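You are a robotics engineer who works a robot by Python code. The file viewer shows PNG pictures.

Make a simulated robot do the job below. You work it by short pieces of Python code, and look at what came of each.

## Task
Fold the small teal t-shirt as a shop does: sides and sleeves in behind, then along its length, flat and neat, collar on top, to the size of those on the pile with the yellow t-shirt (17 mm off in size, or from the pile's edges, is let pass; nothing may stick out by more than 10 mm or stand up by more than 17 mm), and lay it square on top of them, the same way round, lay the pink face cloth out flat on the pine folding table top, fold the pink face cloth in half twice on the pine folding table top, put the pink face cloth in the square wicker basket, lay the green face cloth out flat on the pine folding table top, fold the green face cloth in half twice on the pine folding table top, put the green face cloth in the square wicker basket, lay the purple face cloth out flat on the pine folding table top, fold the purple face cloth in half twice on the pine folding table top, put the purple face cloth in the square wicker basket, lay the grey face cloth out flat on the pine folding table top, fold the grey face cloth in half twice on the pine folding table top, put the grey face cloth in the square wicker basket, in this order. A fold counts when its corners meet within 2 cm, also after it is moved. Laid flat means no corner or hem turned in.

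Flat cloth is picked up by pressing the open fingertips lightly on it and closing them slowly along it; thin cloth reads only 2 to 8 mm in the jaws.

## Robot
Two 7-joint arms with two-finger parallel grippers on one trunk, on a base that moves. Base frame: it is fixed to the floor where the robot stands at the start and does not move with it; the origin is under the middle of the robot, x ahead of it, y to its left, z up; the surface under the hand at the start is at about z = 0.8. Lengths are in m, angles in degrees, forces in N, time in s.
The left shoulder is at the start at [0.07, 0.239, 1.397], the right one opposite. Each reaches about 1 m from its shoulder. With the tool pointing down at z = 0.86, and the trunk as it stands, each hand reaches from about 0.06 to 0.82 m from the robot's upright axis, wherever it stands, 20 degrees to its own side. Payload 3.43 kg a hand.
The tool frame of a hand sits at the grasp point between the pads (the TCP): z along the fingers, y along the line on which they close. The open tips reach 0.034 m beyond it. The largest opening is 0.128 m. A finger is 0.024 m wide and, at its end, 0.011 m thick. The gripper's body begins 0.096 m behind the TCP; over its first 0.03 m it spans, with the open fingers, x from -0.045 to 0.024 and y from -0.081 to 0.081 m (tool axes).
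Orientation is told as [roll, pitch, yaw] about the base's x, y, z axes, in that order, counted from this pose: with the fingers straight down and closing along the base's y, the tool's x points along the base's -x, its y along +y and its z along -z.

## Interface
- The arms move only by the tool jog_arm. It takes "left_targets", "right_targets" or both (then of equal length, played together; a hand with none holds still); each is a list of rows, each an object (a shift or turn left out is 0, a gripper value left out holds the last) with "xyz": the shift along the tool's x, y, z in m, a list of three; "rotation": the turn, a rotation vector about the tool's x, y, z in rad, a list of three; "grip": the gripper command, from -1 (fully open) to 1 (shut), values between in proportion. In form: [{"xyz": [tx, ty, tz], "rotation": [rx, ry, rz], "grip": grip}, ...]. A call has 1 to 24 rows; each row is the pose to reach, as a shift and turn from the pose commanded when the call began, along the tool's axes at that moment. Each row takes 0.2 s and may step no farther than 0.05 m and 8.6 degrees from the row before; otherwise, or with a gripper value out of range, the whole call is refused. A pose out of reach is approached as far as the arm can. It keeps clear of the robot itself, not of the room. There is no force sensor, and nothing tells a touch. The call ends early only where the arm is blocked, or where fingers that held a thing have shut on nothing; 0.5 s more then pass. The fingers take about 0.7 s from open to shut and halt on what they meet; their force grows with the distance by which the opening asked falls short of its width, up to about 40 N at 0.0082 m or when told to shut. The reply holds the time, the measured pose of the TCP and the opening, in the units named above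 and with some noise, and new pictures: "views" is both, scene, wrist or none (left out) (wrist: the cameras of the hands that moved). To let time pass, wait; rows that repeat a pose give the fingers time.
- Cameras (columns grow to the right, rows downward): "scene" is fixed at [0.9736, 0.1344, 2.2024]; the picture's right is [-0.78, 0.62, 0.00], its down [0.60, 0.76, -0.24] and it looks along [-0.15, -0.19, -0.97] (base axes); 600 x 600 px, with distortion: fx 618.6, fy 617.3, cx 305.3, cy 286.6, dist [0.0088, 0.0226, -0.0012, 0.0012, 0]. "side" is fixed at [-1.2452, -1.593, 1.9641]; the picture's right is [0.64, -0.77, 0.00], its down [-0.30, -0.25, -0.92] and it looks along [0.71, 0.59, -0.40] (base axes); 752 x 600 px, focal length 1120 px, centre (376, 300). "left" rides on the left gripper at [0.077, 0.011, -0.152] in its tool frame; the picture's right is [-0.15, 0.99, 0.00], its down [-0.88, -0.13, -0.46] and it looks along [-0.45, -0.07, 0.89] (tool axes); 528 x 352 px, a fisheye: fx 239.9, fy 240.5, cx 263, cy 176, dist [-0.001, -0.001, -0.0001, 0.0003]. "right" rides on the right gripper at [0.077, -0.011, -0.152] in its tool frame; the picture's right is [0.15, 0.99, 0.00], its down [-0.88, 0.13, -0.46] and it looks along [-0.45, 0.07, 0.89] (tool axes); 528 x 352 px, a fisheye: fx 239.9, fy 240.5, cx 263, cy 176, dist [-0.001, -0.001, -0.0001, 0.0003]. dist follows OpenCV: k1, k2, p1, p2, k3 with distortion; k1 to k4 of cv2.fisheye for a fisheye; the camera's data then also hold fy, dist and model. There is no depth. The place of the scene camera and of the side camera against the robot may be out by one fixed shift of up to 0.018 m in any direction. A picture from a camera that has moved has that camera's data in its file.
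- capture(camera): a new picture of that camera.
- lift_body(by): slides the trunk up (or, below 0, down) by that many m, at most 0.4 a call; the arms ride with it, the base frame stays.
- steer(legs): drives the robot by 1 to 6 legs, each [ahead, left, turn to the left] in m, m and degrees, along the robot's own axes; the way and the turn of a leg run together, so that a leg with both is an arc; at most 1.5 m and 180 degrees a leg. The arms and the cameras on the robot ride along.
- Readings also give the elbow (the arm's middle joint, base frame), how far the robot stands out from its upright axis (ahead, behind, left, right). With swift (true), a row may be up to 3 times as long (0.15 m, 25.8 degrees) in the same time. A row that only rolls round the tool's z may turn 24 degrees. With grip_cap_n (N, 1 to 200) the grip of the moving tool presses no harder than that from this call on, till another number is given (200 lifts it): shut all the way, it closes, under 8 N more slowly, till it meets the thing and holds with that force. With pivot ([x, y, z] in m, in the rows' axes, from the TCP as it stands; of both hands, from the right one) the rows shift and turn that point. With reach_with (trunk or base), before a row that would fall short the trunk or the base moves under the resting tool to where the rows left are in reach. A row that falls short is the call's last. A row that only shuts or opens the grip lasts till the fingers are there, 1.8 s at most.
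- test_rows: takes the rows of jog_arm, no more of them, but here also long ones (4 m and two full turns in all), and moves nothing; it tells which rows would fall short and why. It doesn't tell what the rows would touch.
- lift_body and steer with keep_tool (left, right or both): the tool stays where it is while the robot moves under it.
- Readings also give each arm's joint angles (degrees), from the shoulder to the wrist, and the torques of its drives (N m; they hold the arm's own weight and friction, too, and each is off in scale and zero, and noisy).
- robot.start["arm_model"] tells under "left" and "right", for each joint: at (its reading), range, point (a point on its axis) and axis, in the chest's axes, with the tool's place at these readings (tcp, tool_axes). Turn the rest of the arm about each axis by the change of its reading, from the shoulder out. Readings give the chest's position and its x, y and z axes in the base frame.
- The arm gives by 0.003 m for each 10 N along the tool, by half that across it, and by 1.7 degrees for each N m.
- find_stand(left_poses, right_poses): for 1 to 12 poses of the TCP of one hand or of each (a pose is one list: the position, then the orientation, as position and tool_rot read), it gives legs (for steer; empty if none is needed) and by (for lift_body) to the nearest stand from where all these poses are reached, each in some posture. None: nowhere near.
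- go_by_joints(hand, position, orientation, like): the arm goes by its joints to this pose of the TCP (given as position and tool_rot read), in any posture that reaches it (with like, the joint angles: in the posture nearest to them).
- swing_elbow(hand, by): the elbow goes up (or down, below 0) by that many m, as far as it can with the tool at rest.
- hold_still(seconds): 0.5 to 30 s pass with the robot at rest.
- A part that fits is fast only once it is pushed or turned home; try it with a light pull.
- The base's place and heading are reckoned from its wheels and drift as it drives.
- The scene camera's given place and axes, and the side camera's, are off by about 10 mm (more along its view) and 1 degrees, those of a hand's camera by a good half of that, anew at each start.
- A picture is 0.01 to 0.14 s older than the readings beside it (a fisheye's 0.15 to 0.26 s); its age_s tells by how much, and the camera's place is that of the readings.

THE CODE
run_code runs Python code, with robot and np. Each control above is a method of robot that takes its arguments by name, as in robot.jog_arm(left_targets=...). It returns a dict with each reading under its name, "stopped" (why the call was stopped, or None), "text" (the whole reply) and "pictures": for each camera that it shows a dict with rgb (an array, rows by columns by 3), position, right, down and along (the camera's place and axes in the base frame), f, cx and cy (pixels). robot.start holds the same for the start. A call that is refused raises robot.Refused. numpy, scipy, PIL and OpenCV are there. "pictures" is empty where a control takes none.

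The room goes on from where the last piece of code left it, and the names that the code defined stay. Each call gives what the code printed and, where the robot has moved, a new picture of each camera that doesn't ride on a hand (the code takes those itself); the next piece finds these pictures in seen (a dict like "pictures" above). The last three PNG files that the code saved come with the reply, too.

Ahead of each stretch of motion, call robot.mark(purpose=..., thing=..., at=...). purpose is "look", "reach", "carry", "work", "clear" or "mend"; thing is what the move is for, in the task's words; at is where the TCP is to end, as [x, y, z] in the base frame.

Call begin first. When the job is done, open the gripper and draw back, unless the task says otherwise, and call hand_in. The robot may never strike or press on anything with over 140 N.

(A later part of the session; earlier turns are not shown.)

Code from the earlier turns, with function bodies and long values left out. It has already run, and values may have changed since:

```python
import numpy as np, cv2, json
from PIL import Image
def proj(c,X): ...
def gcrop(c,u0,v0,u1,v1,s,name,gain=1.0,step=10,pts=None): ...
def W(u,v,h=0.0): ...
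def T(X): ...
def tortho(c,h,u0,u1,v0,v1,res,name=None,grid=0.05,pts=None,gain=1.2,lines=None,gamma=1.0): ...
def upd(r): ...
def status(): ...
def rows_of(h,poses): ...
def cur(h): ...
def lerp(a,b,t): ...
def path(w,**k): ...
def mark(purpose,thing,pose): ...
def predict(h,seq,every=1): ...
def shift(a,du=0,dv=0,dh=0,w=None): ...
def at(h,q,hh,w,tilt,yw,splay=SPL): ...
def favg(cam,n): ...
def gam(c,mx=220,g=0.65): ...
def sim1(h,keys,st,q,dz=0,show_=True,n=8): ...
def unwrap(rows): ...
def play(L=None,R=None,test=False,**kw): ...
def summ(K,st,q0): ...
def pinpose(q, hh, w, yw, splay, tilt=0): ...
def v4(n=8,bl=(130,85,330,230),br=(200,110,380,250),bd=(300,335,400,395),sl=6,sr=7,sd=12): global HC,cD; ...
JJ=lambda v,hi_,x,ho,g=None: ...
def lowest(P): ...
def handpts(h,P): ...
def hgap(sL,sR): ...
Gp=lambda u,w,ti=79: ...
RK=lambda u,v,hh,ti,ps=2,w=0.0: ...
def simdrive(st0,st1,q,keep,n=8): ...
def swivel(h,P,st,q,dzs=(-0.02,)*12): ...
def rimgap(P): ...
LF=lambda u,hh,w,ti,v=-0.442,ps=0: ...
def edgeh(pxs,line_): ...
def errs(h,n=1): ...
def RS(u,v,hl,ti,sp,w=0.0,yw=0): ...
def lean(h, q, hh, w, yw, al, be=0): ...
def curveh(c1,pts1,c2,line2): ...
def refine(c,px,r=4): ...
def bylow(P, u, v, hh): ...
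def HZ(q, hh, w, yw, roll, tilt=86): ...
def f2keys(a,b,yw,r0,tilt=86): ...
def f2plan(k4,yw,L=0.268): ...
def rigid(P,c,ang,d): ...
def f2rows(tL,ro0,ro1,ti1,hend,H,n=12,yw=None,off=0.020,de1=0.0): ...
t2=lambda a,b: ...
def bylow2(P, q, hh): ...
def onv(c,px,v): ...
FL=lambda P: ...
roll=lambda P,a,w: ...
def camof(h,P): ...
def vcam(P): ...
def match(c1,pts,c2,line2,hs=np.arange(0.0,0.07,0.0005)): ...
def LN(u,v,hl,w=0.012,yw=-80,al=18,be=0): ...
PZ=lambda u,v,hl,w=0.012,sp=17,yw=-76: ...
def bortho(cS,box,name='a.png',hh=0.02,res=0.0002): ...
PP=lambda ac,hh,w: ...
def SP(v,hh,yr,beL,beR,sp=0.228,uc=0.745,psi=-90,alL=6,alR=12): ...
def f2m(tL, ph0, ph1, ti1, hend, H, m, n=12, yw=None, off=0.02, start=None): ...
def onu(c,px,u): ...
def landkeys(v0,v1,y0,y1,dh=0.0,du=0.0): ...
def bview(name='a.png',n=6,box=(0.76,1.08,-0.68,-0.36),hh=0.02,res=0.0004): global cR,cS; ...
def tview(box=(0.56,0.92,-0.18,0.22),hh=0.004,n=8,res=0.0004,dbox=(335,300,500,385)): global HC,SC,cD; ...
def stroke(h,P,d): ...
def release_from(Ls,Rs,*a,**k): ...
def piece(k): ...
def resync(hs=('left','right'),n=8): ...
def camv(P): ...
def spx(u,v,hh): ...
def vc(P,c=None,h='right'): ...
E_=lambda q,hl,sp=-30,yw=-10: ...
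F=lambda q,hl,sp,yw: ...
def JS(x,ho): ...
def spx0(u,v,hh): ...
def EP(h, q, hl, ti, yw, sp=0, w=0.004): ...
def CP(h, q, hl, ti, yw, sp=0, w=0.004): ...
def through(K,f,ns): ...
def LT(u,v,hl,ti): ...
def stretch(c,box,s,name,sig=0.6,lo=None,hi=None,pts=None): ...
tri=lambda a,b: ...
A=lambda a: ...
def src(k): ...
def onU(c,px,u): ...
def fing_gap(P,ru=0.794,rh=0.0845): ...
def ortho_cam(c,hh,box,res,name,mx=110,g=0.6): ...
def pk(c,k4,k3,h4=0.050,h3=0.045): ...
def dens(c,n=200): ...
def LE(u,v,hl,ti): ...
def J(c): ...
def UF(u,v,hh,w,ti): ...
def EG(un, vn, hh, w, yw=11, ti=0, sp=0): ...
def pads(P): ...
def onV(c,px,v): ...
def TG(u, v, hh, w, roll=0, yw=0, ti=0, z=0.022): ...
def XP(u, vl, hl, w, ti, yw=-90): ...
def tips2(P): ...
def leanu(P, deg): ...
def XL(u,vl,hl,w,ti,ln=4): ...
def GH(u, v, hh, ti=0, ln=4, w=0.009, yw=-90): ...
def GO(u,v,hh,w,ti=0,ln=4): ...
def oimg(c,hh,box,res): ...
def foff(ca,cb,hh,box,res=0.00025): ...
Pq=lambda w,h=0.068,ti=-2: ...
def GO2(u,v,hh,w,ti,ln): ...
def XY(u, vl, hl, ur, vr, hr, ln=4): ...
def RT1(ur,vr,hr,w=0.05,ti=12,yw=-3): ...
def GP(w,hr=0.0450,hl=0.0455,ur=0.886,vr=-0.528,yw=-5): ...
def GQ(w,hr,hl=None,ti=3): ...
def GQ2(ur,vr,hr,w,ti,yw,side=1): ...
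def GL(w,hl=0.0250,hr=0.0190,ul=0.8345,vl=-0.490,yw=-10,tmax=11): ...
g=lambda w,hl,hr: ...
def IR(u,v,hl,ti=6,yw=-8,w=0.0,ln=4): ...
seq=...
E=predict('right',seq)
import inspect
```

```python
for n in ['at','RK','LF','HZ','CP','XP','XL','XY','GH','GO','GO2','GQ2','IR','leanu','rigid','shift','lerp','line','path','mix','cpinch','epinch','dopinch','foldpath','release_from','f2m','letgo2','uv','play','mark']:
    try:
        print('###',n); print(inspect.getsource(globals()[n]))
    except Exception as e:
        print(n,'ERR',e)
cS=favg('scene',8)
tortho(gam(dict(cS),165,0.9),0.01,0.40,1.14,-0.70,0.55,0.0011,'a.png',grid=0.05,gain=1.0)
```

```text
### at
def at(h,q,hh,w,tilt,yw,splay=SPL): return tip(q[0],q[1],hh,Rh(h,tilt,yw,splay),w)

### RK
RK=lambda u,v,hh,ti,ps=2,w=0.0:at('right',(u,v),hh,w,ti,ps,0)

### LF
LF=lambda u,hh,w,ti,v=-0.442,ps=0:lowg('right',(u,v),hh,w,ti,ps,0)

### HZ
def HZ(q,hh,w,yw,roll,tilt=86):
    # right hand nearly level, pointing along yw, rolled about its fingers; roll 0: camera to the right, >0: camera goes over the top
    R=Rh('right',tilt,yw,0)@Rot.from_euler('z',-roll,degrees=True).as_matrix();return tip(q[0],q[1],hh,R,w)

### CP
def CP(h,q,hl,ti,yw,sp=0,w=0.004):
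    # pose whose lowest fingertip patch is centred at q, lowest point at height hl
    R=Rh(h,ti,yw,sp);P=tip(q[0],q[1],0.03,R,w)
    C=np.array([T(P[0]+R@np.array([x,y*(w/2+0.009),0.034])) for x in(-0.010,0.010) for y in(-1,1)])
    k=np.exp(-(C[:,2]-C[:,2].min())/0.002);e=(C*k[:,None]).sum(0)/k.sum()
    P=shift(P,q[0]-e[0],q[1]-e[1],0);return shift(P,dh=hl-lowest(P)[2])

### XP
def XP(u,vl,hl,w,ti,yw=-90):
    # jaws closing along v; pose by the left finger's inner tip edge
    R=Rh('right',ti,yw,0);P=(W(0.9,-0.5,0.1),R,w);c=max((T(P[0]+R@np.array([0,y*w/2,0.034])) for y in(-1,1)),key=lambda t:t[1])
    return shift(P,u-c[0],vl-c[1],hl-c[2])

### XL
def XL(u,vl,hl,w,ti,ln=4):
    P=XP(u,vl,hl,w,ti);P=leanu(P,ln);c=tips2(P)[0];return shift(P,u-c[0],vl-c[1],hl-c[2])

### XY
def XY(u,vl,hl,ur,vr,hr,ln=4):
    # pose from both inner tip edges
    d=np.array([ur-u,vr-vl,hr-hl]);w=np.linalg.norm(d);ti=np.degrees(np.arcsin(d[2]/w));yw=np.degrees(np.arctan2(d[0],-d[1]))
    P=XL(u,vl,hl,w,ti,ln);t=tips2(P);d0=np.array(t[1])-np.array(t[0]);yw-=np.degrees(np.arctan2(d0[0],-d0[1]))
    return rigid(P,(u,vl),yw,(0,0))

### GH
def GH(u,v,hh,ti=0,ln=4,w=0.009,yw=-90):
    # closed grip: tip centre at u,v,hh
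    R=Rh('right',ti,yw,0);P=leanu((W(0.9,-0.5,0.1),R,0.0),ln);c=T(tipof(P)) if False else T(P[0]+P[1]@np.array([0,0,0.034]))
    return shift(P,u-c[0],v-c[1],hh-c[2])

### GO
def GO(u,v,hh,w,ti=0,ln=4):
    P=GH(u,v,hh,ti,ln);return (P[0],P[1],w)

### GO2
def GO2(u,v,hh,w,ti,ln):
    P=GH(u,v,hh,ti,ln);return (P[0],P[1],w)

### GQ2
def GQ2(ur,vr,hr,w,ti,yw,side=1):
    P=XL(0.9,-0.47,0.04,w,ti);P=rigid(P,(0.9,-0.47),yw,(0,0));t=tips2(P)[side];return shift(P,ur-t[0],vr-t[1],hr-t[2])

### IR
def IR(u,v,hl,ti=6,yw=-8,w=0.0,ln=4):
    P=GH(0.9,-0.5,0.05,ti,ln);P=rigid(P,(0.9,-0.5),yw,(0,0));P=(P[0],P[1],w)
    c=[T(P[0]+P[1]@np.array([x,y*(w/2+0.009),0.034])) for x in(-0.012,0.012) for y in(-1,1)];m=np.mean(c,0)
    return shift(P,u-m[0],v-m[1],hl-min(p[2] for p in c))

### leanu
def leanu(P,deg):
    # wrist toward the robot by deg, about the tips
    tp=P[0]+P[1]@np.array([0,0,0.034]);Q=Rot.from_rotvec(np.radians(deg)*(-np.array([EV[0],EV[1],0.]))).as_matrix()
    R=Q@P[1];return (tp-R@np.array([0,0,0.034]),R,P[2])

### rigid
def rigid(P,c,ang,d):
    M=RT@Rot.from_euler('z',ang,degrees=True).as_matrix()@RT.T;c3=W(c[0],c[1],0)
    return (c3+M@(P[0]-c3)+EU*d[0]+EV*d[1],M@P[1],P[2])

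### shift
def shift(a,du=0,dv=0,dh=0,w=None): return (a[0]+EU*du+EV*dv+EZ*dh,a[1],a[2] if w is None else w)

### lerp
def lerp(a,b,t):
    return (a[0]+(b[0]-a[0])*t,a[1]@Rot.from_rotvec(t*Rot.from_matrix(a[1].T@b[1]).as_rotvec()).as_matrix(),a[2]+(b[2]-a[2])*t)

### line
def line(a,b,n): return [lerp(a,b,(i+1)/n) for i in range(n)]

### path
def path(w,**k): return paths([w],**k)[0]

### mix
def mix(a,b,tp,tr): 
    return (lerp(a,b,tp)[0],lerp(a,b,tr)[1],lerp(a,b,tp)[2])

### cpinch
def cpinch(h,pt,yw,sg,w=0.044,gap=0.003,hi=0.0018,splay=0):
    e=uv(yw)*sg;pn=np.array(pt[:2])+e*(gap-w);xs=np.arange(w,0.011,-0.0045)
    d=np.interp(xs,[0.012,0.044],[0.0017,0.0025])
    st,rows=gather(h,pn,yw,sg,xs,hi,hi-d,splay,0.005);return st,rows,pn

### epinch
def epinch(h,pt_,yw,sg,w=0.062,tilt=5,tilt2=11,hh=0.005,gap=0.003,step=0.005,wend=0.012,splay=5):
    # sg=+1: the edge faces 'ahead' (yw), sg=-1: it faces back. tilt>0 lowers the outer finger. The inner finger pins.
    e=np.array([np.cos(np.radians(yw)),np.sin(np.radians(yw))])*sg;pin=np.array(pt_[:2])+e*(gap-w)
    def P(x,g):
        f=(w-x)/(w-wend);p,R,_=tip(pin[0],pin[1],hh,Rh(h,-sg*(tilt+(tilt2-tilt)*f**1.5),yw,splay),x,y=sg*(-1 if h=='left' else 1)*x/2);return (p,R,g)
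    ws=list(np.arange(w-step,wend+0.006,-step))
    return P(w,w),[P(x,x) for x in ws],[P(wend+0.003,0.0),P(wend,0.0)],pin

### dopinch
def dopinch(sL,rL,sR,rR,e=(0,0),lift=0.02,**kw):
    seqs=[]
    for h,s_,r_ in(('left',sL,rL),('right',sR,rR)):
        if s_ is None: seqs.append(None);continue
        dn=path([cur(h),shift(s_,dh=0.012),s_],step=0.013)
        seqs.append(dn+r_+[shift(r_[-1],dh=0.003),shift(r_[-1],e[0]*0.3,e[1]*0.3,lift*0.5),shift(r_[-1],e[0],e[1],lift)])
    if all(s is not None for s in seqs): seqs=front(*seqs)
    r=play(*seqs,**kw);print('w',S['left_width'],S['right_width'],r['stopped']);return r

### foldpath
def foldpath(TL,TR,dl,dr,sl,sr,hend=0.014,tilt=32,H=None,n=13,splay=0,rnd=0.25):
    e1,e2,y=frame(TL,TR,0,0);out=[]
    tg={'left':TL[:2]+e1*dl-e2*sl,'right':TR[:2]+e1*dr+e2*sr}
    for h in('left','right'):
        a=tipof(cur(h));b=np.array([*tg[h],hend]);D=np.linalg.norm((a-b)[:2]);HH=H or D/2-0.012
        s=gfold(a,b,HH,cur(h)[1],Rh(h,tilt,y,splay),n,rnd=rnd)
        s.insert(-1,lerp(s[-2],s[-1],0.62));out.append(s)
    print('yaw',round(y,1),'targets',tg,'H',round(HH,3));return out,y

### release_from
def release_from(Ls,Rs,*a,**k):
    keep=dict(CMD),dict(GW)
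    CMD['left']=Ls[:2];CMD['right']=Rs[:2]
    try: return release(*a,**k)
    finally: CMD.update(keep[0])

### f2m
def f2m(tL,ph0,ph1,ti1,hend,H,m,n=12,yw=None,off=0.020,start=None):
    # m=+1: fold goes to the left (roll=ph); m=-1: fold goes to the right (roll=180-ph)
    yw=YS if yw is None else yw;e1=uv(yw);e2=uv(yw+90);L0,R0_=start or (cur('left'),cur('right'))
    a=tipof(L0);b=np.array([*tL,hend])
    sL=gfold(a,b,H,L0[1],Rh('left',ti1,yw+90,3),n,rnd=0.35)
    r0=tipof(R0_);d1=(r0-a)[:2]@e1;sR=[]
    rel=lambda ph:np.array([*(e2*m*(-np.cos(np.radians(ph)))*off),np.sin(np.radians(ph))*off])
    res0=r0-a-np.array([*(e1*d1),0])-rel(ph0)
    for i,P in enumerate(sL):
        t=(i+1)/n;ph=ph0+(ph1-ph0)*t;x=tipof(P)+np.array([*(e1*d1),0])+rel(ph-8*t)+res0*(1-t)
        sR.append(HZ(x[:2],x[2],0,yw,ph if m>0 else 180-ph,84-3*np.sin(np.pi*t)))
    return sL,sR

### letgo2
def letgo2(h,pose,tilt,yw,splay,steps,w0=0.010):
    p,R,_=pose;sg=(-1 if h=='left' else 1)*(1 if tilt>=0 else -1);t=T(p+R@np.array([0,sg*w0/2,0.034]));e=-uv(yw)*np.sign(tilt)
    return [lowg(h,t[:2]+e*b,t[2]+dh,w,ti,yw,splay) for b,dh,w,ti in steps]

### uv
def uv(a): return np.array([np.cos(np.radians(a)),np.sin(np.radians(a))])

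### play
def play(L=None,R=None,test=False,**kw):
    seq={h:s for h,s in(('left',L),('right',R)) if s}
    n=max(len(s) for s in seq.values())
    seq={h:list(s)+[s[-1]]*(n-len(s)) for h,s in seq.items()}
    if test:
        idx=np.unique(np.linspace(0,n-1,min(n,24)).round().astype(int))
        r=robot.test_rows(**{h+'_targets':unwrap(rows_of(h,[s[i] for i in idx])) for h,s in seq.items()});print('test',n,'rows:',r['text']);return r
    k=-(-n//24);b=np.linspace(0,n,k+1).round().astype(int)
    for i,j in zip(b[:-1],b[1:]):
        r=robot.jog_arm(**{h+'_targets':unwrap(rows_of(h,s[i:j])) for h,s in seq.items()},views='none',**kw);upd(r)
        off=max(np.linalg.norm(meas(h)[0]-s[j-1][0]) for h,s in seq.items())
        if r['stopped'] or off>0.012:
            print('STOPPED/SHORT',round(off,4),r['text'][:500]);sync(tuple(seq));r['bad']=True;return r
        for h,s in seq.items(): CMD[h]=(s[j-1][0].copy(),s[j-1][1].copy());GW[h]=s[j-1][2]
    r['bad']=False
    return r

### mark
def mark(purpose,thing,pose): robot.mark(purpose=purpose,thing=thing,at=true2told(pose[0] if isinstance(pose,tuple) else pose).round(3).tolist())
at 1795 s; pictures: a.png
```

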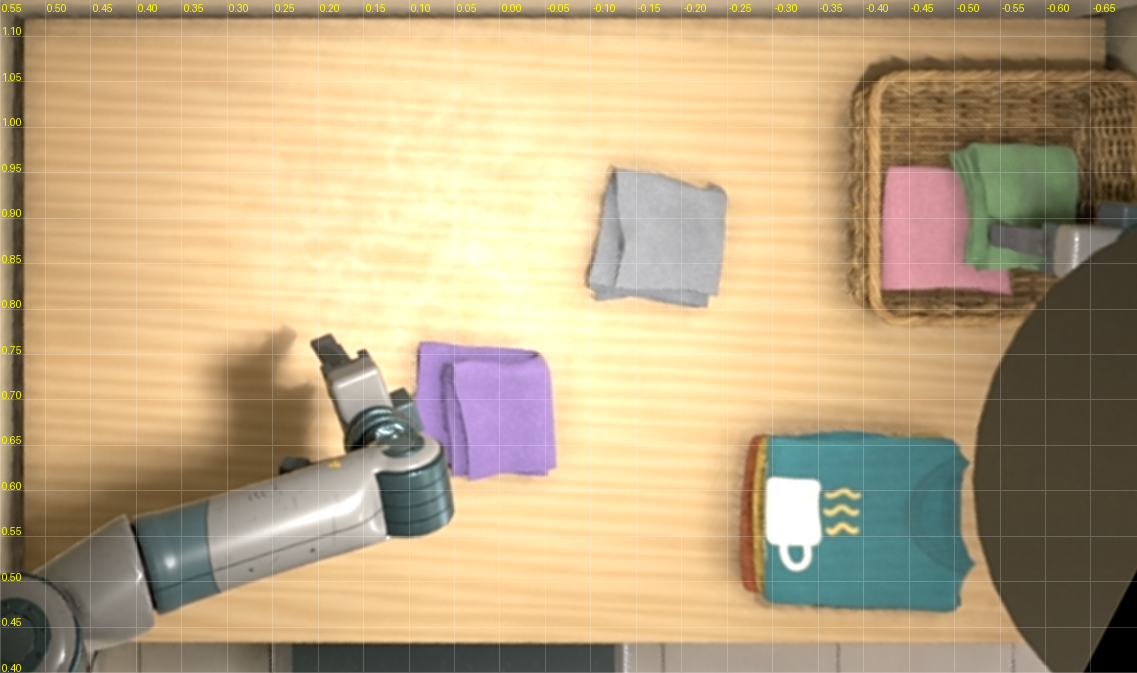

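```python
cS=favg('scene',16);cL=favg('left',8);cD=favg('side',16)
tortho(gam(dict(cS),185,0.9),0.012,0.58,0.80,-0.09,0.13,0.00025,'a.png',grid=0.01,gain=1.0)
Image.fromarray(gam(cL,200,0.7)['rgb']).resize((1056,704),Image.BICUBIC).save('b.png')
p=proj(cD,W(0.69,0.01,0.01)[None])[0];print(p)
gcrop(gam(cD,200,0.8),int(p[0])-50,int(p[1])-40,int(p[0])+50,int(p[1])+35,10,'d.png',1.0,10)
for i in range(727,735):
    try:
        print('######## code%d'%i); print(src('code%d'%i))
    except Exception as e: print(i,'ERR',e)
```

```text
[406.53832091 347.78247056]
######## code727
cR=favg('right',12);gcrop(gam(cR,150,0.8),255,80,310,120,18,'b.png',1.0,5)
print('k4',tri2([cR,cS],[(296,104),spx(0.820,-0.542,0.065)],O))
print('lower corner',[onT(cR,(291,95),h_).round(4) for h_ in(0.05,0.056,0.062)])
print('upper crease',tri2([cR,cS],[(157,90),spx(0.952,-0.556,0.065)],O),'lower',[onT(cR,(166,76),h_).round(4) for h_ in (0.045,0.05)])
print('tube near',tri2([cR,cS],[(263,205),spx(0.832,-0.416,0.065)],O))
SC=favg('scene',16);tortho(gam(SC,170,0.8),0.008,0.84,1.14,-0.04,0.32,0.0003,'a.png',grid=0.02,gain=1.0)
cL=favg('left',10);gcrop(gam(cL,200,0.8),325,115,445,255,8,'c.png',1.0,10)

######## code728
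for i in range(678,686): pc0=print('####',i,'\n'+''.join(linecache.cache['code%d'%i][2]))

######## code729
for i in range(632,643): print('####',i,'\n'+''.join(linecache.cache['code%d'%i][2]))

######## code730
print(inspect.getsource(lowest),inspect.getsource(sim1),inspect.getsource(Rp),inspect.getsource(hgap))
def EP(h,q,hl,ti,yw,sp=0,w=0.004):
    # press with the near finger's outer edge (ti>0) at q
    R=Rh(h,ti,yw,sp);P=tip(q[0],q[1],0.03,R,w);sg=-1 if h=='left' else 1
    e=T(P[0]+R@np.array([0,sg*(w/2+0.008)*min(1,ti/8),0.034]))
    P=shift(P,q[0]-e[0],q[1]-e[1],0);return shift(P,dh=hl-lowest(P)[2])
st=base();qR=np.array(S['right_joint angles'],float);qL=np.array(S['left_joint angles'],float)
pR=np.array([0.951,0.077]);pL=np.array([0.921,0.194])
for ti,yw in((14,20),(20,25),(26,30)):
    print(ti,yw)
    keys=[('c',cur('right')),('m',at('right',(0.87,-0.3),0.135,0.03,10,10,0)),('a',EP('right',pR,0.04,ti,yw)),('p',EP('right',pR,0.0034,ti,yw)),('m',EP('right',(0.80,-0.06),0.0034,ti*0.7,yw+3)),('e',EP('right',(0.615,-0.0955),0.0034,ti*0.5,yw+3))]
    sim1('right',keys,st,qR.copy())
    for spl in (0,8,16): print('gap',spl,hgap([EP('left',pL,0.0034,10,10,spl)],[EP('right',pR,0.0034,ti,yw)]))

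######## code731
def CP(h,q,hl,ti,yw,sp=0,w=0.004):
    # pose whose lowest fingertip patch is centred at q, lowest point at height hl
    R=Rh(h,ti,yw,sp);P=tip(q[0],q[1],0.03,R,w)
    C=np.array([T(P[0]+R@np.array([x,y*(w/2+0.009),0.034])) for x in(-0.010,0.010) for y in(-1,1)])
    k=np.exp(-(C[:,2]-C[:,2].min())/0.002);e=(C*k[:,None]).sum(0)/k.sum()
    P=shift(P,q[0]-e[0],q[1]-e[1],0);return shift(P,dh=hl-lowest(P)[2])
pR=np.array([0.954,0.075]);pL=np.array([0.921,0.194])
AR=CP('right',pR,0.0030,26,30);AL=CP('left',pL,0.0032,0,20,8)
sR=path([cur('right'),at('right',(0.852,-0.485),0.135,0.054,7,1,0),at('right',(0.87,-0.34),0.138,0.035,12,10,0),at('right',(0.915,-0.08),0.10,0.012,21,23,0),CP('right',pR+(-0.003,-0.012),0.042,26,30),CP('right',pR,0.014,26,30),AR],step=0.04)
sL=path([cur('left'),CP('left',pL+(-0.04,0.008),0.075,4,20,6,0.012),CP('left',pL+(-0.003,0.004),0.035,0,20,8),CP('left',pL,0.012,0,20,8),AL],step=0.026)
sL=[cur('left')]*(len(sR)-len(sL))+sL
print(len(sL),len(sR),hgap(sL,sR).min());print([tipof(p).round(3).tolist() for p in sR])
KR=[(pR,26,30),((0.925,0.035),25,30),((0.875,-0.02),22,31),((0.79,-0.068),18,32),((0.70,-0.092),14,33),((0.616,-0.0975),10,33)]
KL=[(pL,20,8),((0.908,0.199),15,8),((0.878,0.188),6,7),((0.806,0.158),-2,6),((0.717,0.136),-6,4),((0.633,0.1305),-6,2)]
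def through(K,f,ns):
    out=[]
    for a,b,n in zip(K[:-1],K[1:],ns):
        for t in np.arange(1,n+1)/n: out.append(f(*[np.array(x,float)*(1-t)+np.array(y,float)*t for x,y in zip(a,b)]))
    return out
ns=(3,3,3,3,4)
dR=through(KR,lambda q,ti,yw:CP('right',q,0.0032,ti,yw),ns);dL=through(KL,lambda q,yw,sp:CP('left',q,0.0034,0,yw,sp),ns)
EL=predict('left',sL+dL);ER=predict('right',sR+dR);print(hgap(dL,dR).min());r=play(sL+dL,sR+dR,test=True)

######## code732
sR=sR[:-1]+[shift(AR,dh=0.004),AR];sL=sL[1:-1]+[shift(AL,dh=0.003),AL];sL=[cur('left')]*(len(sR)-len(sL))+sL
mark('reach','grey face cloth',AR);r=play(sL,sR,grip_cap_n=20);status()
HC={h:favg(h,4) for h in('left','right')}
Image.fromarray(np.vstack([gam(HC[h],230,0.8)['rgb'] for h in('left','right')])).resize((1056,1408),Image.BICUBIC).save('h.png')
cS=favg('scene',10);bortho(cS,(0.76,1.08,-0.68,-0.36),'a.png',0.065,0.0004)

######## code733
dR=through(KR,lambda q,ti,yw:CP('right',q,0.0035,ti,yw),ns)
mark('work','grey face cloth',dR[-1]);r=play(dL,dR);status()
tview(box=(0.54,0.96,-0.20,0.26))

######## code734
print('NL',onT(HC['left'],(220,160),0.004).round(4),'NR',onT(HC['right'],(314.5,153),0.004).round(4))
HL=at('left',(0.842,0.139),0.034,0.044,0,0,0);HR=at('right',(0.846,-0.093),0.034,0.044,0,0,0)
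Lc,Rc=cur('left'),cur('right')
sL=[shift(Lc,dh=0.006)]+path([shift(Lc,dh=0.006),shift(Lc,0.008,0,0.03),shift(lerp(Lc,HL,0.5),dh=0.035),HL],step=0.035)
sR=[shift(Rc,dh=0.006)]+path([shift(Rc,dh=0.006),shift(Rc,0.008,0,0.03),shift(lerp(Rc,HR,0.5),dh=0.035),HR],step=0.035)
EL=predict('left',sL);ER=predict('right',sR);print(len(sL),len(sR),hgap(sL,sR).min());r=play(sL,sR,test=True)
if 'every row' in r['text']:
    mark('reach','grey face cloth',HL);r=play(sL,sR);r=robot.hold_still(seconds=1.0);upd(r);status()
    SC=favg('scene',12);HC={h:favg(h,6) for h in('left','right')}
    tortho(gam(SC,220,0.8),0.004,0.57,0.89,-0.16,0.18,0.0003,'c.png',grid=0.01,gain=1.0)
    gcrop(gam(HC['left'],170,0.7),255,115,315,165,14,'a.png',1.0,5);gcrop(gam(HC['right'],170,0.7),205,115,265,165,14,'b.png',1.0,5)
at 1795 s; pictures: a.png, b.png, d.png
```

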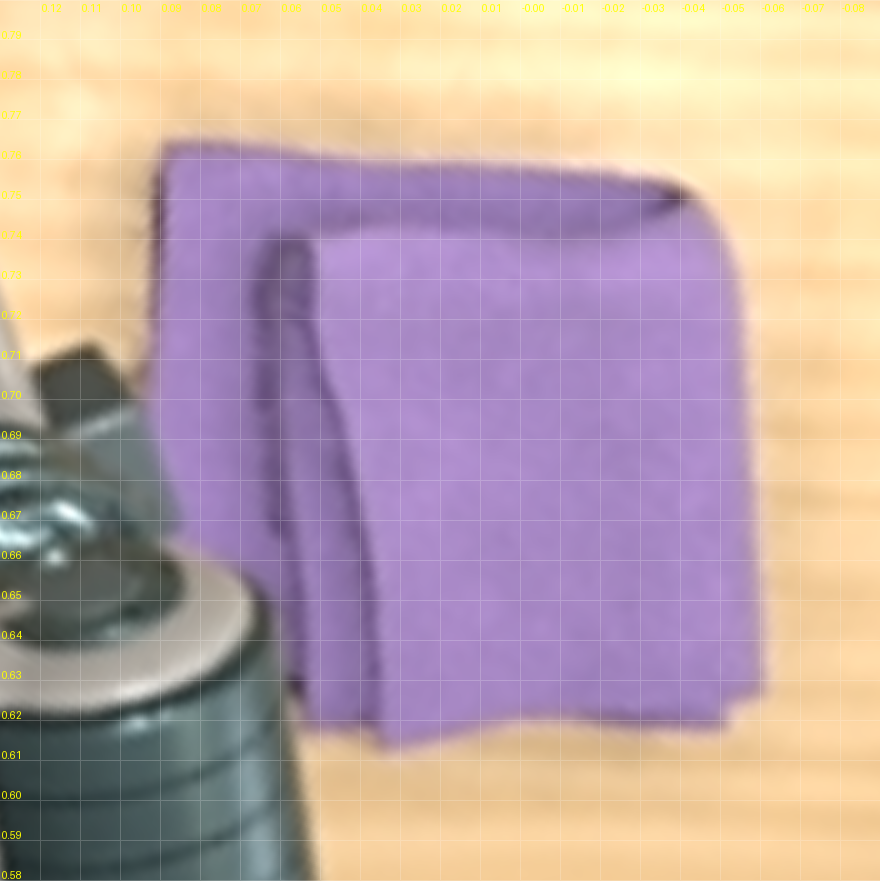

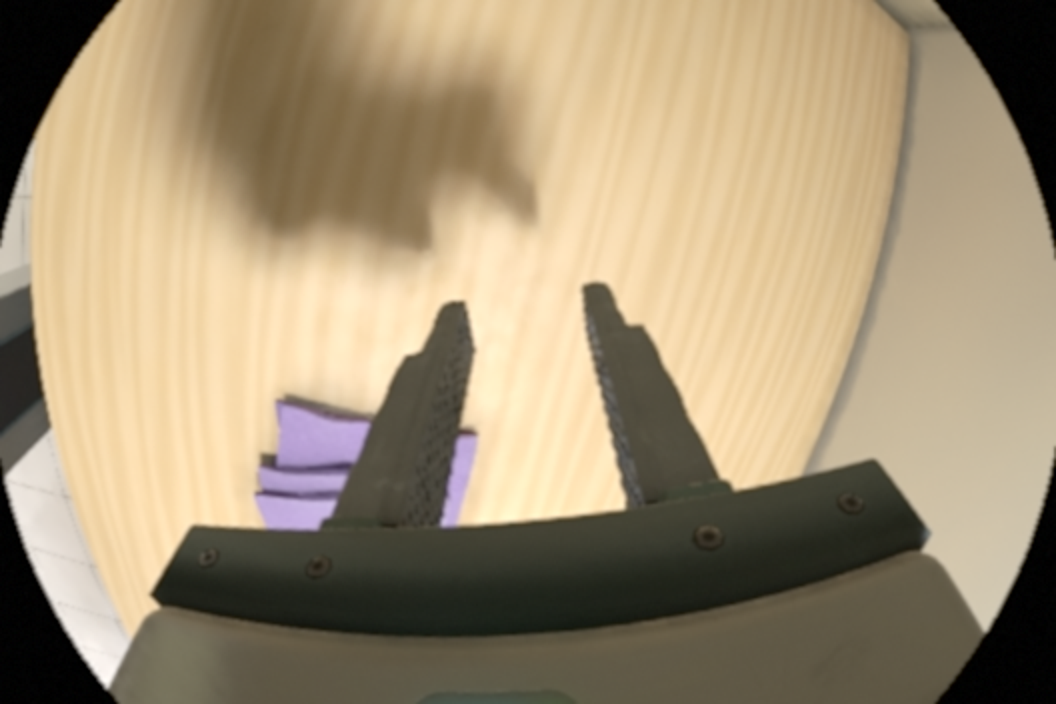

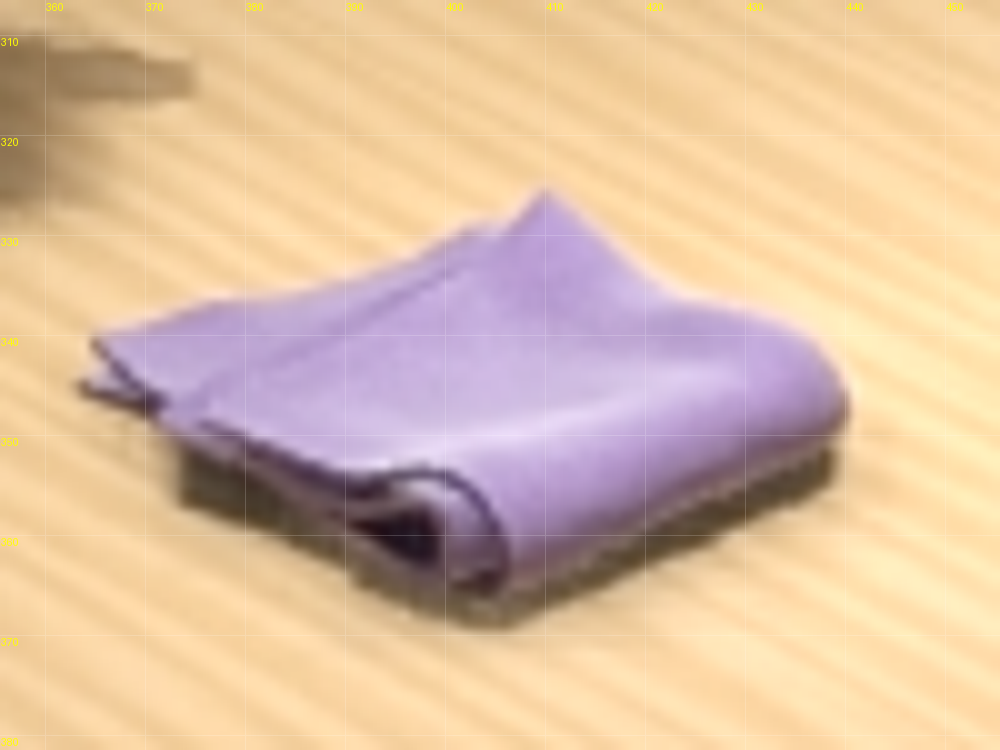

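```python
cR=favg('right',16)
Image.fromarray(gam(cR,170,0.7)['rgb']).resize((1056,704),Image.BICUBIC).save('b.png')
tortho(gam(dict(cS),165,0.9),0.04,0.78,1.04,-0.66,-0.38,0.0003,'a.png',grid=0.01,gain=1.0)
ortho_cam(cR,0.036,(0.80,0.90,-0.58,-0.47),0.00012,'c.png',mx=130,g=0.6)
print(T(cR['position']))
```

```text
[ 0.79702947 -0.53102972  0.25884564]
at 1795 s; pictures: b.png, a.png, c.png
```

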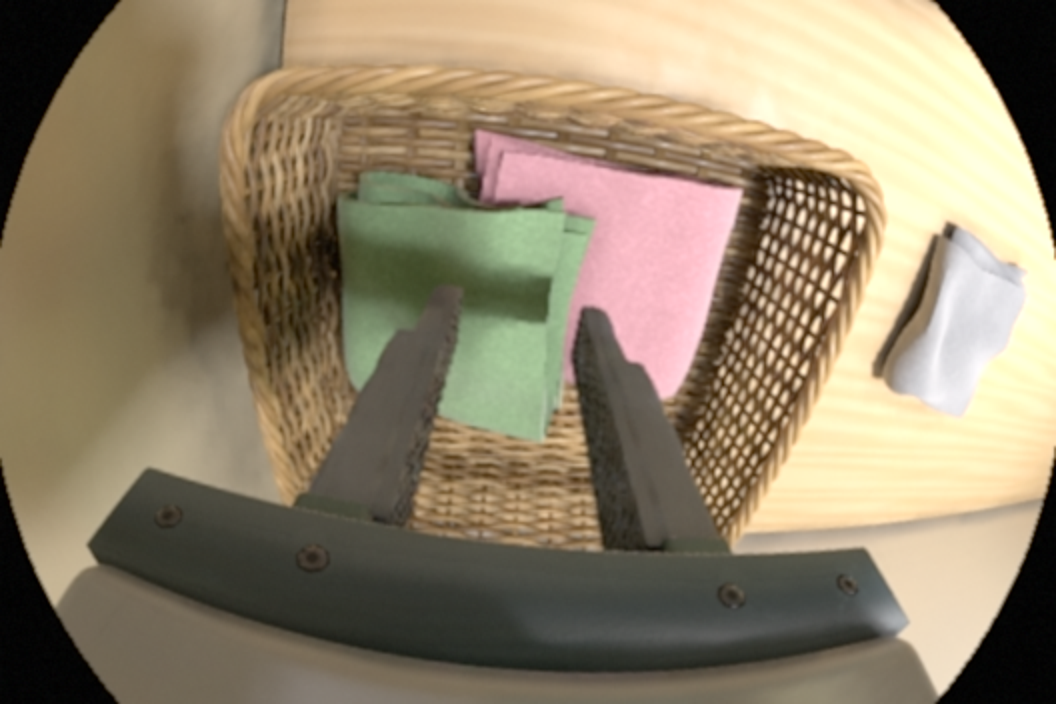

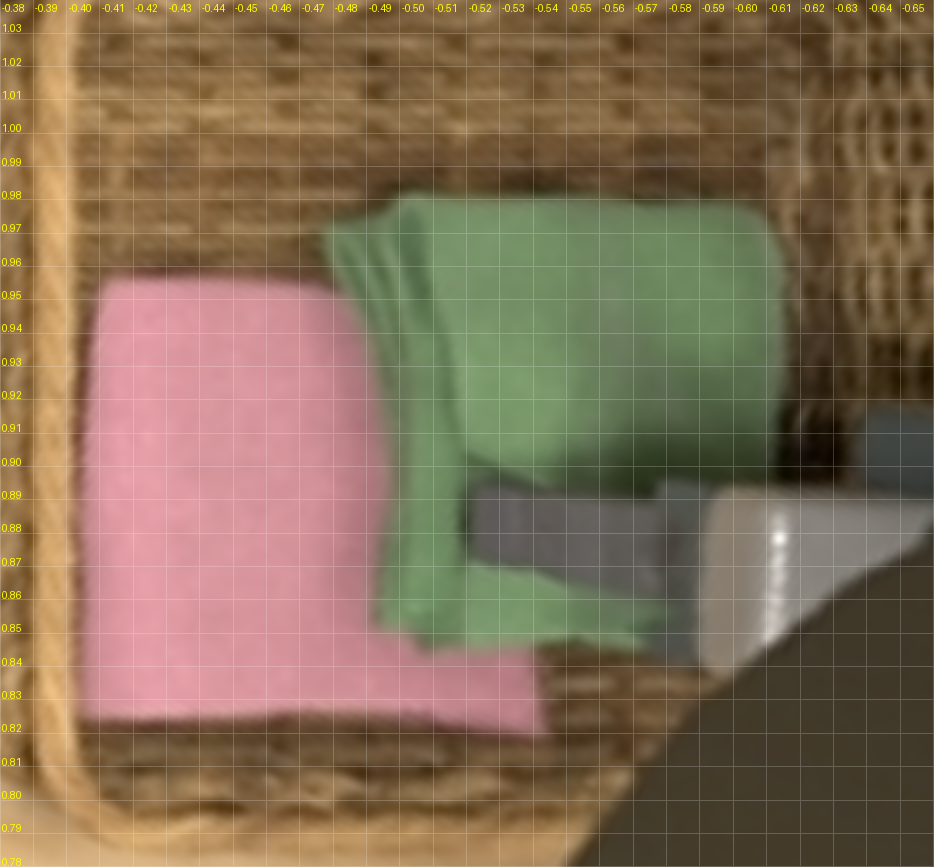

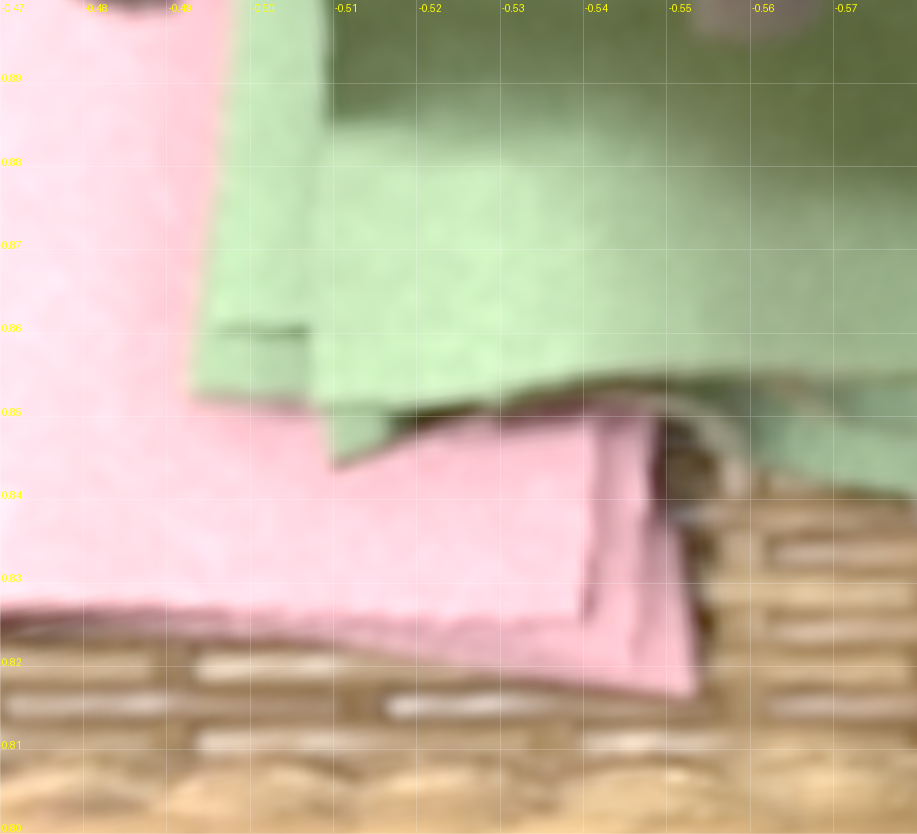

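```python
import linecache,re
ks=sorted([int(k[4:]) for k in linecache.cache if re.fullmatch(r'code\d+',k)]);print(ks[0],ks[-1],len(ks))
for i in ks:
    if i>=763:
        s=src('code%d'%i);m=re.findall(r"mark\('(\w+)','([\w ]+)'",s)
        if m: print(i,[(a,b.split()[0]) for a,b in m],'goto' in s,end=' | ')
```

```text
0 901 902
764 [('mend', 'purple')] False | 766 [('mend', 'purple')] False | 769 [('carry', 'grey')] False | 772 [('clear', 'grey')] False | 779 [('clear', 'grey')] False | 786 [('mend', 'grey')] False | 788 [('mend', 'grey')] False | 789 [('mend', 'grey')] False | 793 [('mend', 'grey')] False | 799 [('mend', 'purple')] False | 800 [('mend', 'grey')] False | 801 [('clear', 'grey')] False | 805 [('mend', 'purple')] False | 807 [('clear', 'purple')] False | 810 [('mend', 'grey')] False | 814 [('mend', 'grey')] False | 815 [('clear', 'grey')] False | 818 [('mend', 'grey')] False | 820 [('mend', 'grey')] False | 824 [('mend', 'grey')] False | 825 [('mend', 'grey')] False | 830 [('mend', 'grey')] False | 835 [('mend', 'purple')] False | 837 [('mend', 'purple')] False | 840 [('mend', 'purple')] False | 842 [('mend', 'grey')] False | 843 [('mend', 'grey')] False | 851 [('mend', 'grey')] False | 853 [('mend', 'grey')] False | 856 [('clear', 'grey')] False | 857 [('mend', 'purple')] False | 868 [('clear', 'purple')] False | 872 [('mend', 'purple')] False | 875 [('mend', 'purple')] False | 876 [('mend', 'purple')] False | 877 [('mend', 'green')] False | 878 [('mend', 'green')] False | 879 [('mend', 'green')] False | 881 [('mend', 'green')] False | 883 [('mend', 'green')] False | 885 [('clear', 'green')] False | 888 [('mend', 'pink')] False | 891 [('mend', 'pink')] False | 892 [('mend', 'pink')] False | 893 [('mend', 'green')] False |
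at 1795 s; pictures: none, as the robot has not moved
```

```python
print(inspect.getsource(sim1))
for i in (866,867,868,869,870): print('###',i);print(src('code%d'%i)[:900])
for ti,ln in((0,20),(0,35),(15,15),(15,30),(30,15),(45,10)):
    seq=[GH(0.915,-0.52,h_,ti*min(1,h_/0.3),4+(ln-4)*min(1,h_/0.37)) for h_ in np.linspace(0.09,0.385,10)]
    seq2=seq+[GH(0.915-0.35*t,-0.52+0.62*t,0.385-0.09*t**2,ti,ln) for t in np.linspace(0.1,1,10)]
    print(ti,ln);predict('right',seq);predict('right',seq2)
print(robot.start['arm_model']['right']['range'])
print(robot.test_rows(right_targets=unwrap(rows_of('right',[GH(0.915,-0.52,0.385,0,6)])))['text'])
```

```text
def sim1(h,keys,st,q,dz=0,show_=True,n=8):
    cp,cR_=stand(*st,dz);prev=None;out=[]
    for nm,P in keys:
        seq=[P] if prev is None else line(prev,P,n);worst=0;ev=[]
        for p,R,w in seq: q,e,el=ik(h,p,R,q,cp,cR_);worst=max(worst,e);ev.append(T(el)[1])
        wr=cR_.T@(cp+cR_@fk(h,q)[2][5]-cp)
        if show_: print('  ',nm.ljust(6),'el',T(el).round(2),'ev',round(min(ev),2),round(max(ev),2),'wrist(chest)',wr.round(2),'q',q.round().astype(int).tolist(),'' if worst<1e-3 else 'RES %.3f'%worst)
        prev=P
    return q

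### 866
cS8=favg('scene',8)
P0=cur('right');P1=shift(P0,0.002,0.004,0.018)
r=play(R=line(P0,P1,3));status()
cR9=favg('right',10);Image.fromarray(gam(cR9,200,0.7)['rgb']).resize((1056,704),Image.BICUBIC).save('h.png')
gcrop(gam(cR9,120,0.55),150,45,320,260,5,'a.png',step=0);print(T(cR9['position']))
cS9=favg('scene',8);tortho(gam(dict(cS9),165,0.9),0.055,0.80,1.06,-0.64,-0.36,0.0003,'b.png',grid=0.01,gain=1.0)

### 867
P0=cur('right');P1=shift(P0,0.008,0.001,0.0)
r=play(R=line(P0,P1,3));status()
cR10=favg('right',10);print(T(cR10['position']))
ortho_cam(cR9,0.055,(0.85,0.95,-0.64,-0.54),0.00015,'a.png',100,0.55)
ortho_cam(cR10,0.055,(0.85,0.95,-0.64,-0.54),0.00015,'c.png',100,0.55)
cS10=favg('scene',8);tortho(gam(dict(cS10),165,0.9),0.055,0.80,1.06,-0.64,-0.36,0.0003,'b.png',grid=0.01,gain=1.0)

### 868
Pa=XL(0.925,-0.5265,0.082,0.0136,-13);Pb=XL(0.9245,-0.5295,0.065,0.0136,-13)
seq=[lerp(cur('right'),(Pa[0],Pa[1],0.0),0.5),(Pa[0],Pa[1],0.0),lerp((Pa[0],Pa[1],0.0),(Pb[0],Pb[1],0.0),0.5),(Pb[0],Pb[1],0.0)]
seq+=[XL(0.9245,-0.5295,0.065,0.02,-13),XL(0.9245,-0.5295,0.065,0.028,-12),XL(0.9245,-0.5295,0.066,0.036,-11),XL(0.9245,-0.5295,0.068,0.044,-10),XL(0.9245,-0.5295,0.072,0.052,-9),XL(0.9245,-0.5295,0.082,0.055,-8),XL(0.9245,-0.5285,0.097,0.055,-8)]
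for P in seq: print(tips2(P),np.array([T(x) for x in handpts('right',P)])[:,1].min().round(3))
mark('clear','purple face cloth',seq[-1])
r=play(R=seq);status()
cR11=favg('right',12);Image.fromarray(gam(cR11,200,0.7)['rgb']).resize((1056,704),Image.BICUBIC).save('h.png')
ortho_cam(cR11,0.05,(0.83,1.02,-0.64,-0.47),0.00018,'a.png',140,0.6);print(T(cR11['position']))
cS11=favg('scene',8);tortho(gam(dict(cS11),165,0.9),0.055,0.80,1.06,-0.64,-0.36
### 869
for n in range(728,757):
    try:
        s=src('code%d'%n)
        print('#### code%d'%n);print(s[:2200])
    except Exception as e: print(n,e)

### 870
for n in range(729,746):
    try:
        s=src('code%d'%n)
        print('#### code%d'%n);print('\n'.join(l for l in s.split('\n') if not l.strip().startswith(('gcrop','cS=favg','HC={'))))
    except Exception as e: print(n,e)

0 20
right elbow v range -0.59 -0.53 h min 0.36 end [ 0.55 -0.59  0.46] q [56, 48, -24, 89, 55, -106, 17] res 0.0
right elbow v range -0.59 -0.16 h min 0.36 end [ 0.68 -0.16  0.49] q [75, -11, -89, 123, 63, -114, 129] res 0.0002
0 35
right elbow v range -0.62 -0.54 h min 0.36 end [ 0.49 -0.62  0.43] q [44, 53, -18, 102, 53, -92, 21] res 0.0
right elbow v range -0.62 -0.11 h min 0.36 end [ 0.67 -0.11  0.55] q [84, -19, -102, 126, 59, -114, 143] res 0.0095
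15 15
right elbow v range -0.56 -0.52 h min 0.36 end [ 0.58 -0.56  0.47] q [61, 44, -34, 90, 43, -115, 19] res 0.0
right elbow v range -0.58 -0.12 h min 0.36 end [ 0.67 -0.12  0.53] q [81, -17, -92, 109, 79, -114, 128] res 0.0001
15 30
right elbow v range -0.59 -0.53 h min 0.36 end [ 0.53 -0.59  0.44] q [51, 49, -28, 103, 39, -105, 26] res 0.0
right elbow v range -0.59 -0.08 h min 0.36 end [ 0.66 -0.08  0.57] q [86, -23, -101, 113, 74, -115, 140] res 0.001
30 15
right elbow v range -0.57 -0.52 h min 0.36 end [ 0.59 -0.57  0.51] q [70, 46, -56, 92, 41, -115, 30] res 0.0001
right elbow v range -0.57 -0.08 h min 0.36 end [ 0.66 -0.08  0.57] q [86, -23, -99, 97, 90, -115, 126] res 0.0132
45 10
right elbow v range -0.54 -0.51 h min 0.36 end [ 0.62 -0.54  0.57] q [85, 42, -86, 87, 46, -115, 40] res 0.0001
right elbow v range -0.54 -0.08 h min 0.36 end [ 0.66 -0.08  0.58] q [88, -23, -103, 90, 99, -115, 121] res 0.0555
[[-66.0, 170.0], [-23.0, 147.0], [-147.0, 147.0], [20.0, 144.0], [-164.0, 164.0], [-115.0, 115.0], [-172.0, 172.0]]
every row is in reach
at 1795 s; pictures: scene, side
```

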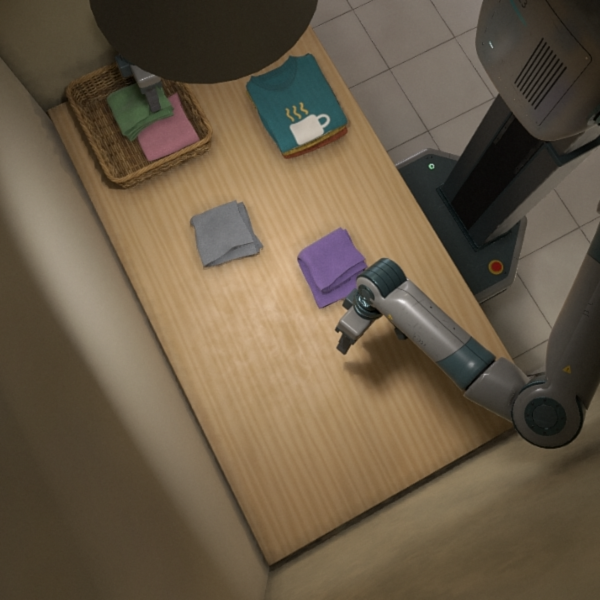

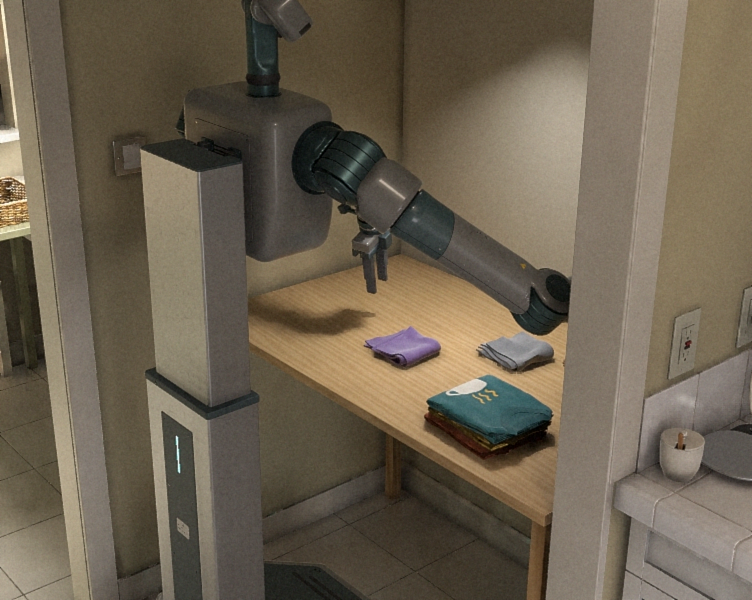

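```python
pc_=np.array([0.697,0.010]);dP=np.array([0.195,0.035])
PIN=at('left',pc_,0.0158,0.044,0,8,0)
L0=cur('left')
sL=path([L0,shift(lerp(L0,shift(PIN,dh=0.07),0.7),dh=0.0),shift(PIN,dh=0.04),shift(PIN,dh=0.006)],step=0.035)+[PIN]
sL+=[shift(PIN,*(dP*t)) for t in (0.03,0.10,0.21,0.35,0.50,0.65,0.79,0.90,0.97,1.0)]
Pe=sL[-1];LPK=at('left',(0.86,0.215),0.085,0.05,6,14,-4)
sL+=[shift(Pe,dh=0.006)]+path([shift(Pe,dh=0.006),shift(Pe,dh=0.045),shift(lerp(Pe,LPK,0.5),dh=0.035),LPK],step=0.035)
def GS(w,hr=0.0437,hl=0.0368,ur=0.918,vr=-0.532,yw=2,tmax=14):
    ti=min(tmax,np.degrees(np.arcsin(min(1,(hr-hl)/w))));P=GQ2(ur,vr,hr,w,ti,yw,1);return P
HV=shift(GS(0.046),dh=0.024)
sR=path([cur('right'),shift(HV,dh=0.008),HV],step=0.014)
sR=[cur('right')]*(len(sL)-len(sR))+sR
print(len(sL),tips2(HV));EL=predict('left',sL);ER=predict('right',sR);r=play(sL,sR,test=True)
if 'every row' in r['text'] and EL[:,1].max()<0.475 and ER[:,1].min()>-0.585:
    mark('mend','purple face cloth',Pe);r=play(sL,sR);status()
    cR=favg('right',14);cS=favg('scene',12)
    gcrop(gam(cR,130,0.6),190,60,340,230,6,'b.png',1.0,10)
    tortho(gam(dict(cS),190,0.9),0.02,0.55,1.10,-0.66,0.25,0.0008,'a.png',grid=0.05,gain=1.0)
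    ortho_cam(cR,0.04,(0.83,1.0,-0.58,-0.45),0.00018,'c.png',130,0.55);print(T(cR['position']))
```

```text
27 [[0.9169, -0.4865, 0.0608], [0.918, -0.532, 0.0677]]
left elbow v range 0.25 0.45 h min 0.37 end [0.61 0.42 0.45] q [67, 35, -91, 85, 65, -76, -23] res 0.0001
right elbow v range -0.54 -0.5 h min 0.36 end [ 0.56 -0.5   0.36] q [45, 34, -38, 59, 39, -86, 8] res 0.0002
test 27 rows: every row is in reach
left tcp [0.857  0.2131 0.1188] err [-0.2  1.3  0.1] ori [-76.    5.4  -4.8] w 0.0499 elbow [0.61 0.43 0.45] q [67, 36, -90, 86, 64, -76, -22]
right tcp [ 0.9153 -0.5045  0.0973] err [ 0.3 -0.3 -0.5] ori [ 2.2 -8.3 -4.2] w 0.0455 elbow [ 0.56 -0.51  0.36] q [45, 35, -38, 61, 40, -87, 9]
t 1802.0 stopped None chest z 1.3958
[ 0.82977659 -0.49607653  0.23183063]
at 1802 s; pictures: scene, side, b.png, a.png, c.png
```

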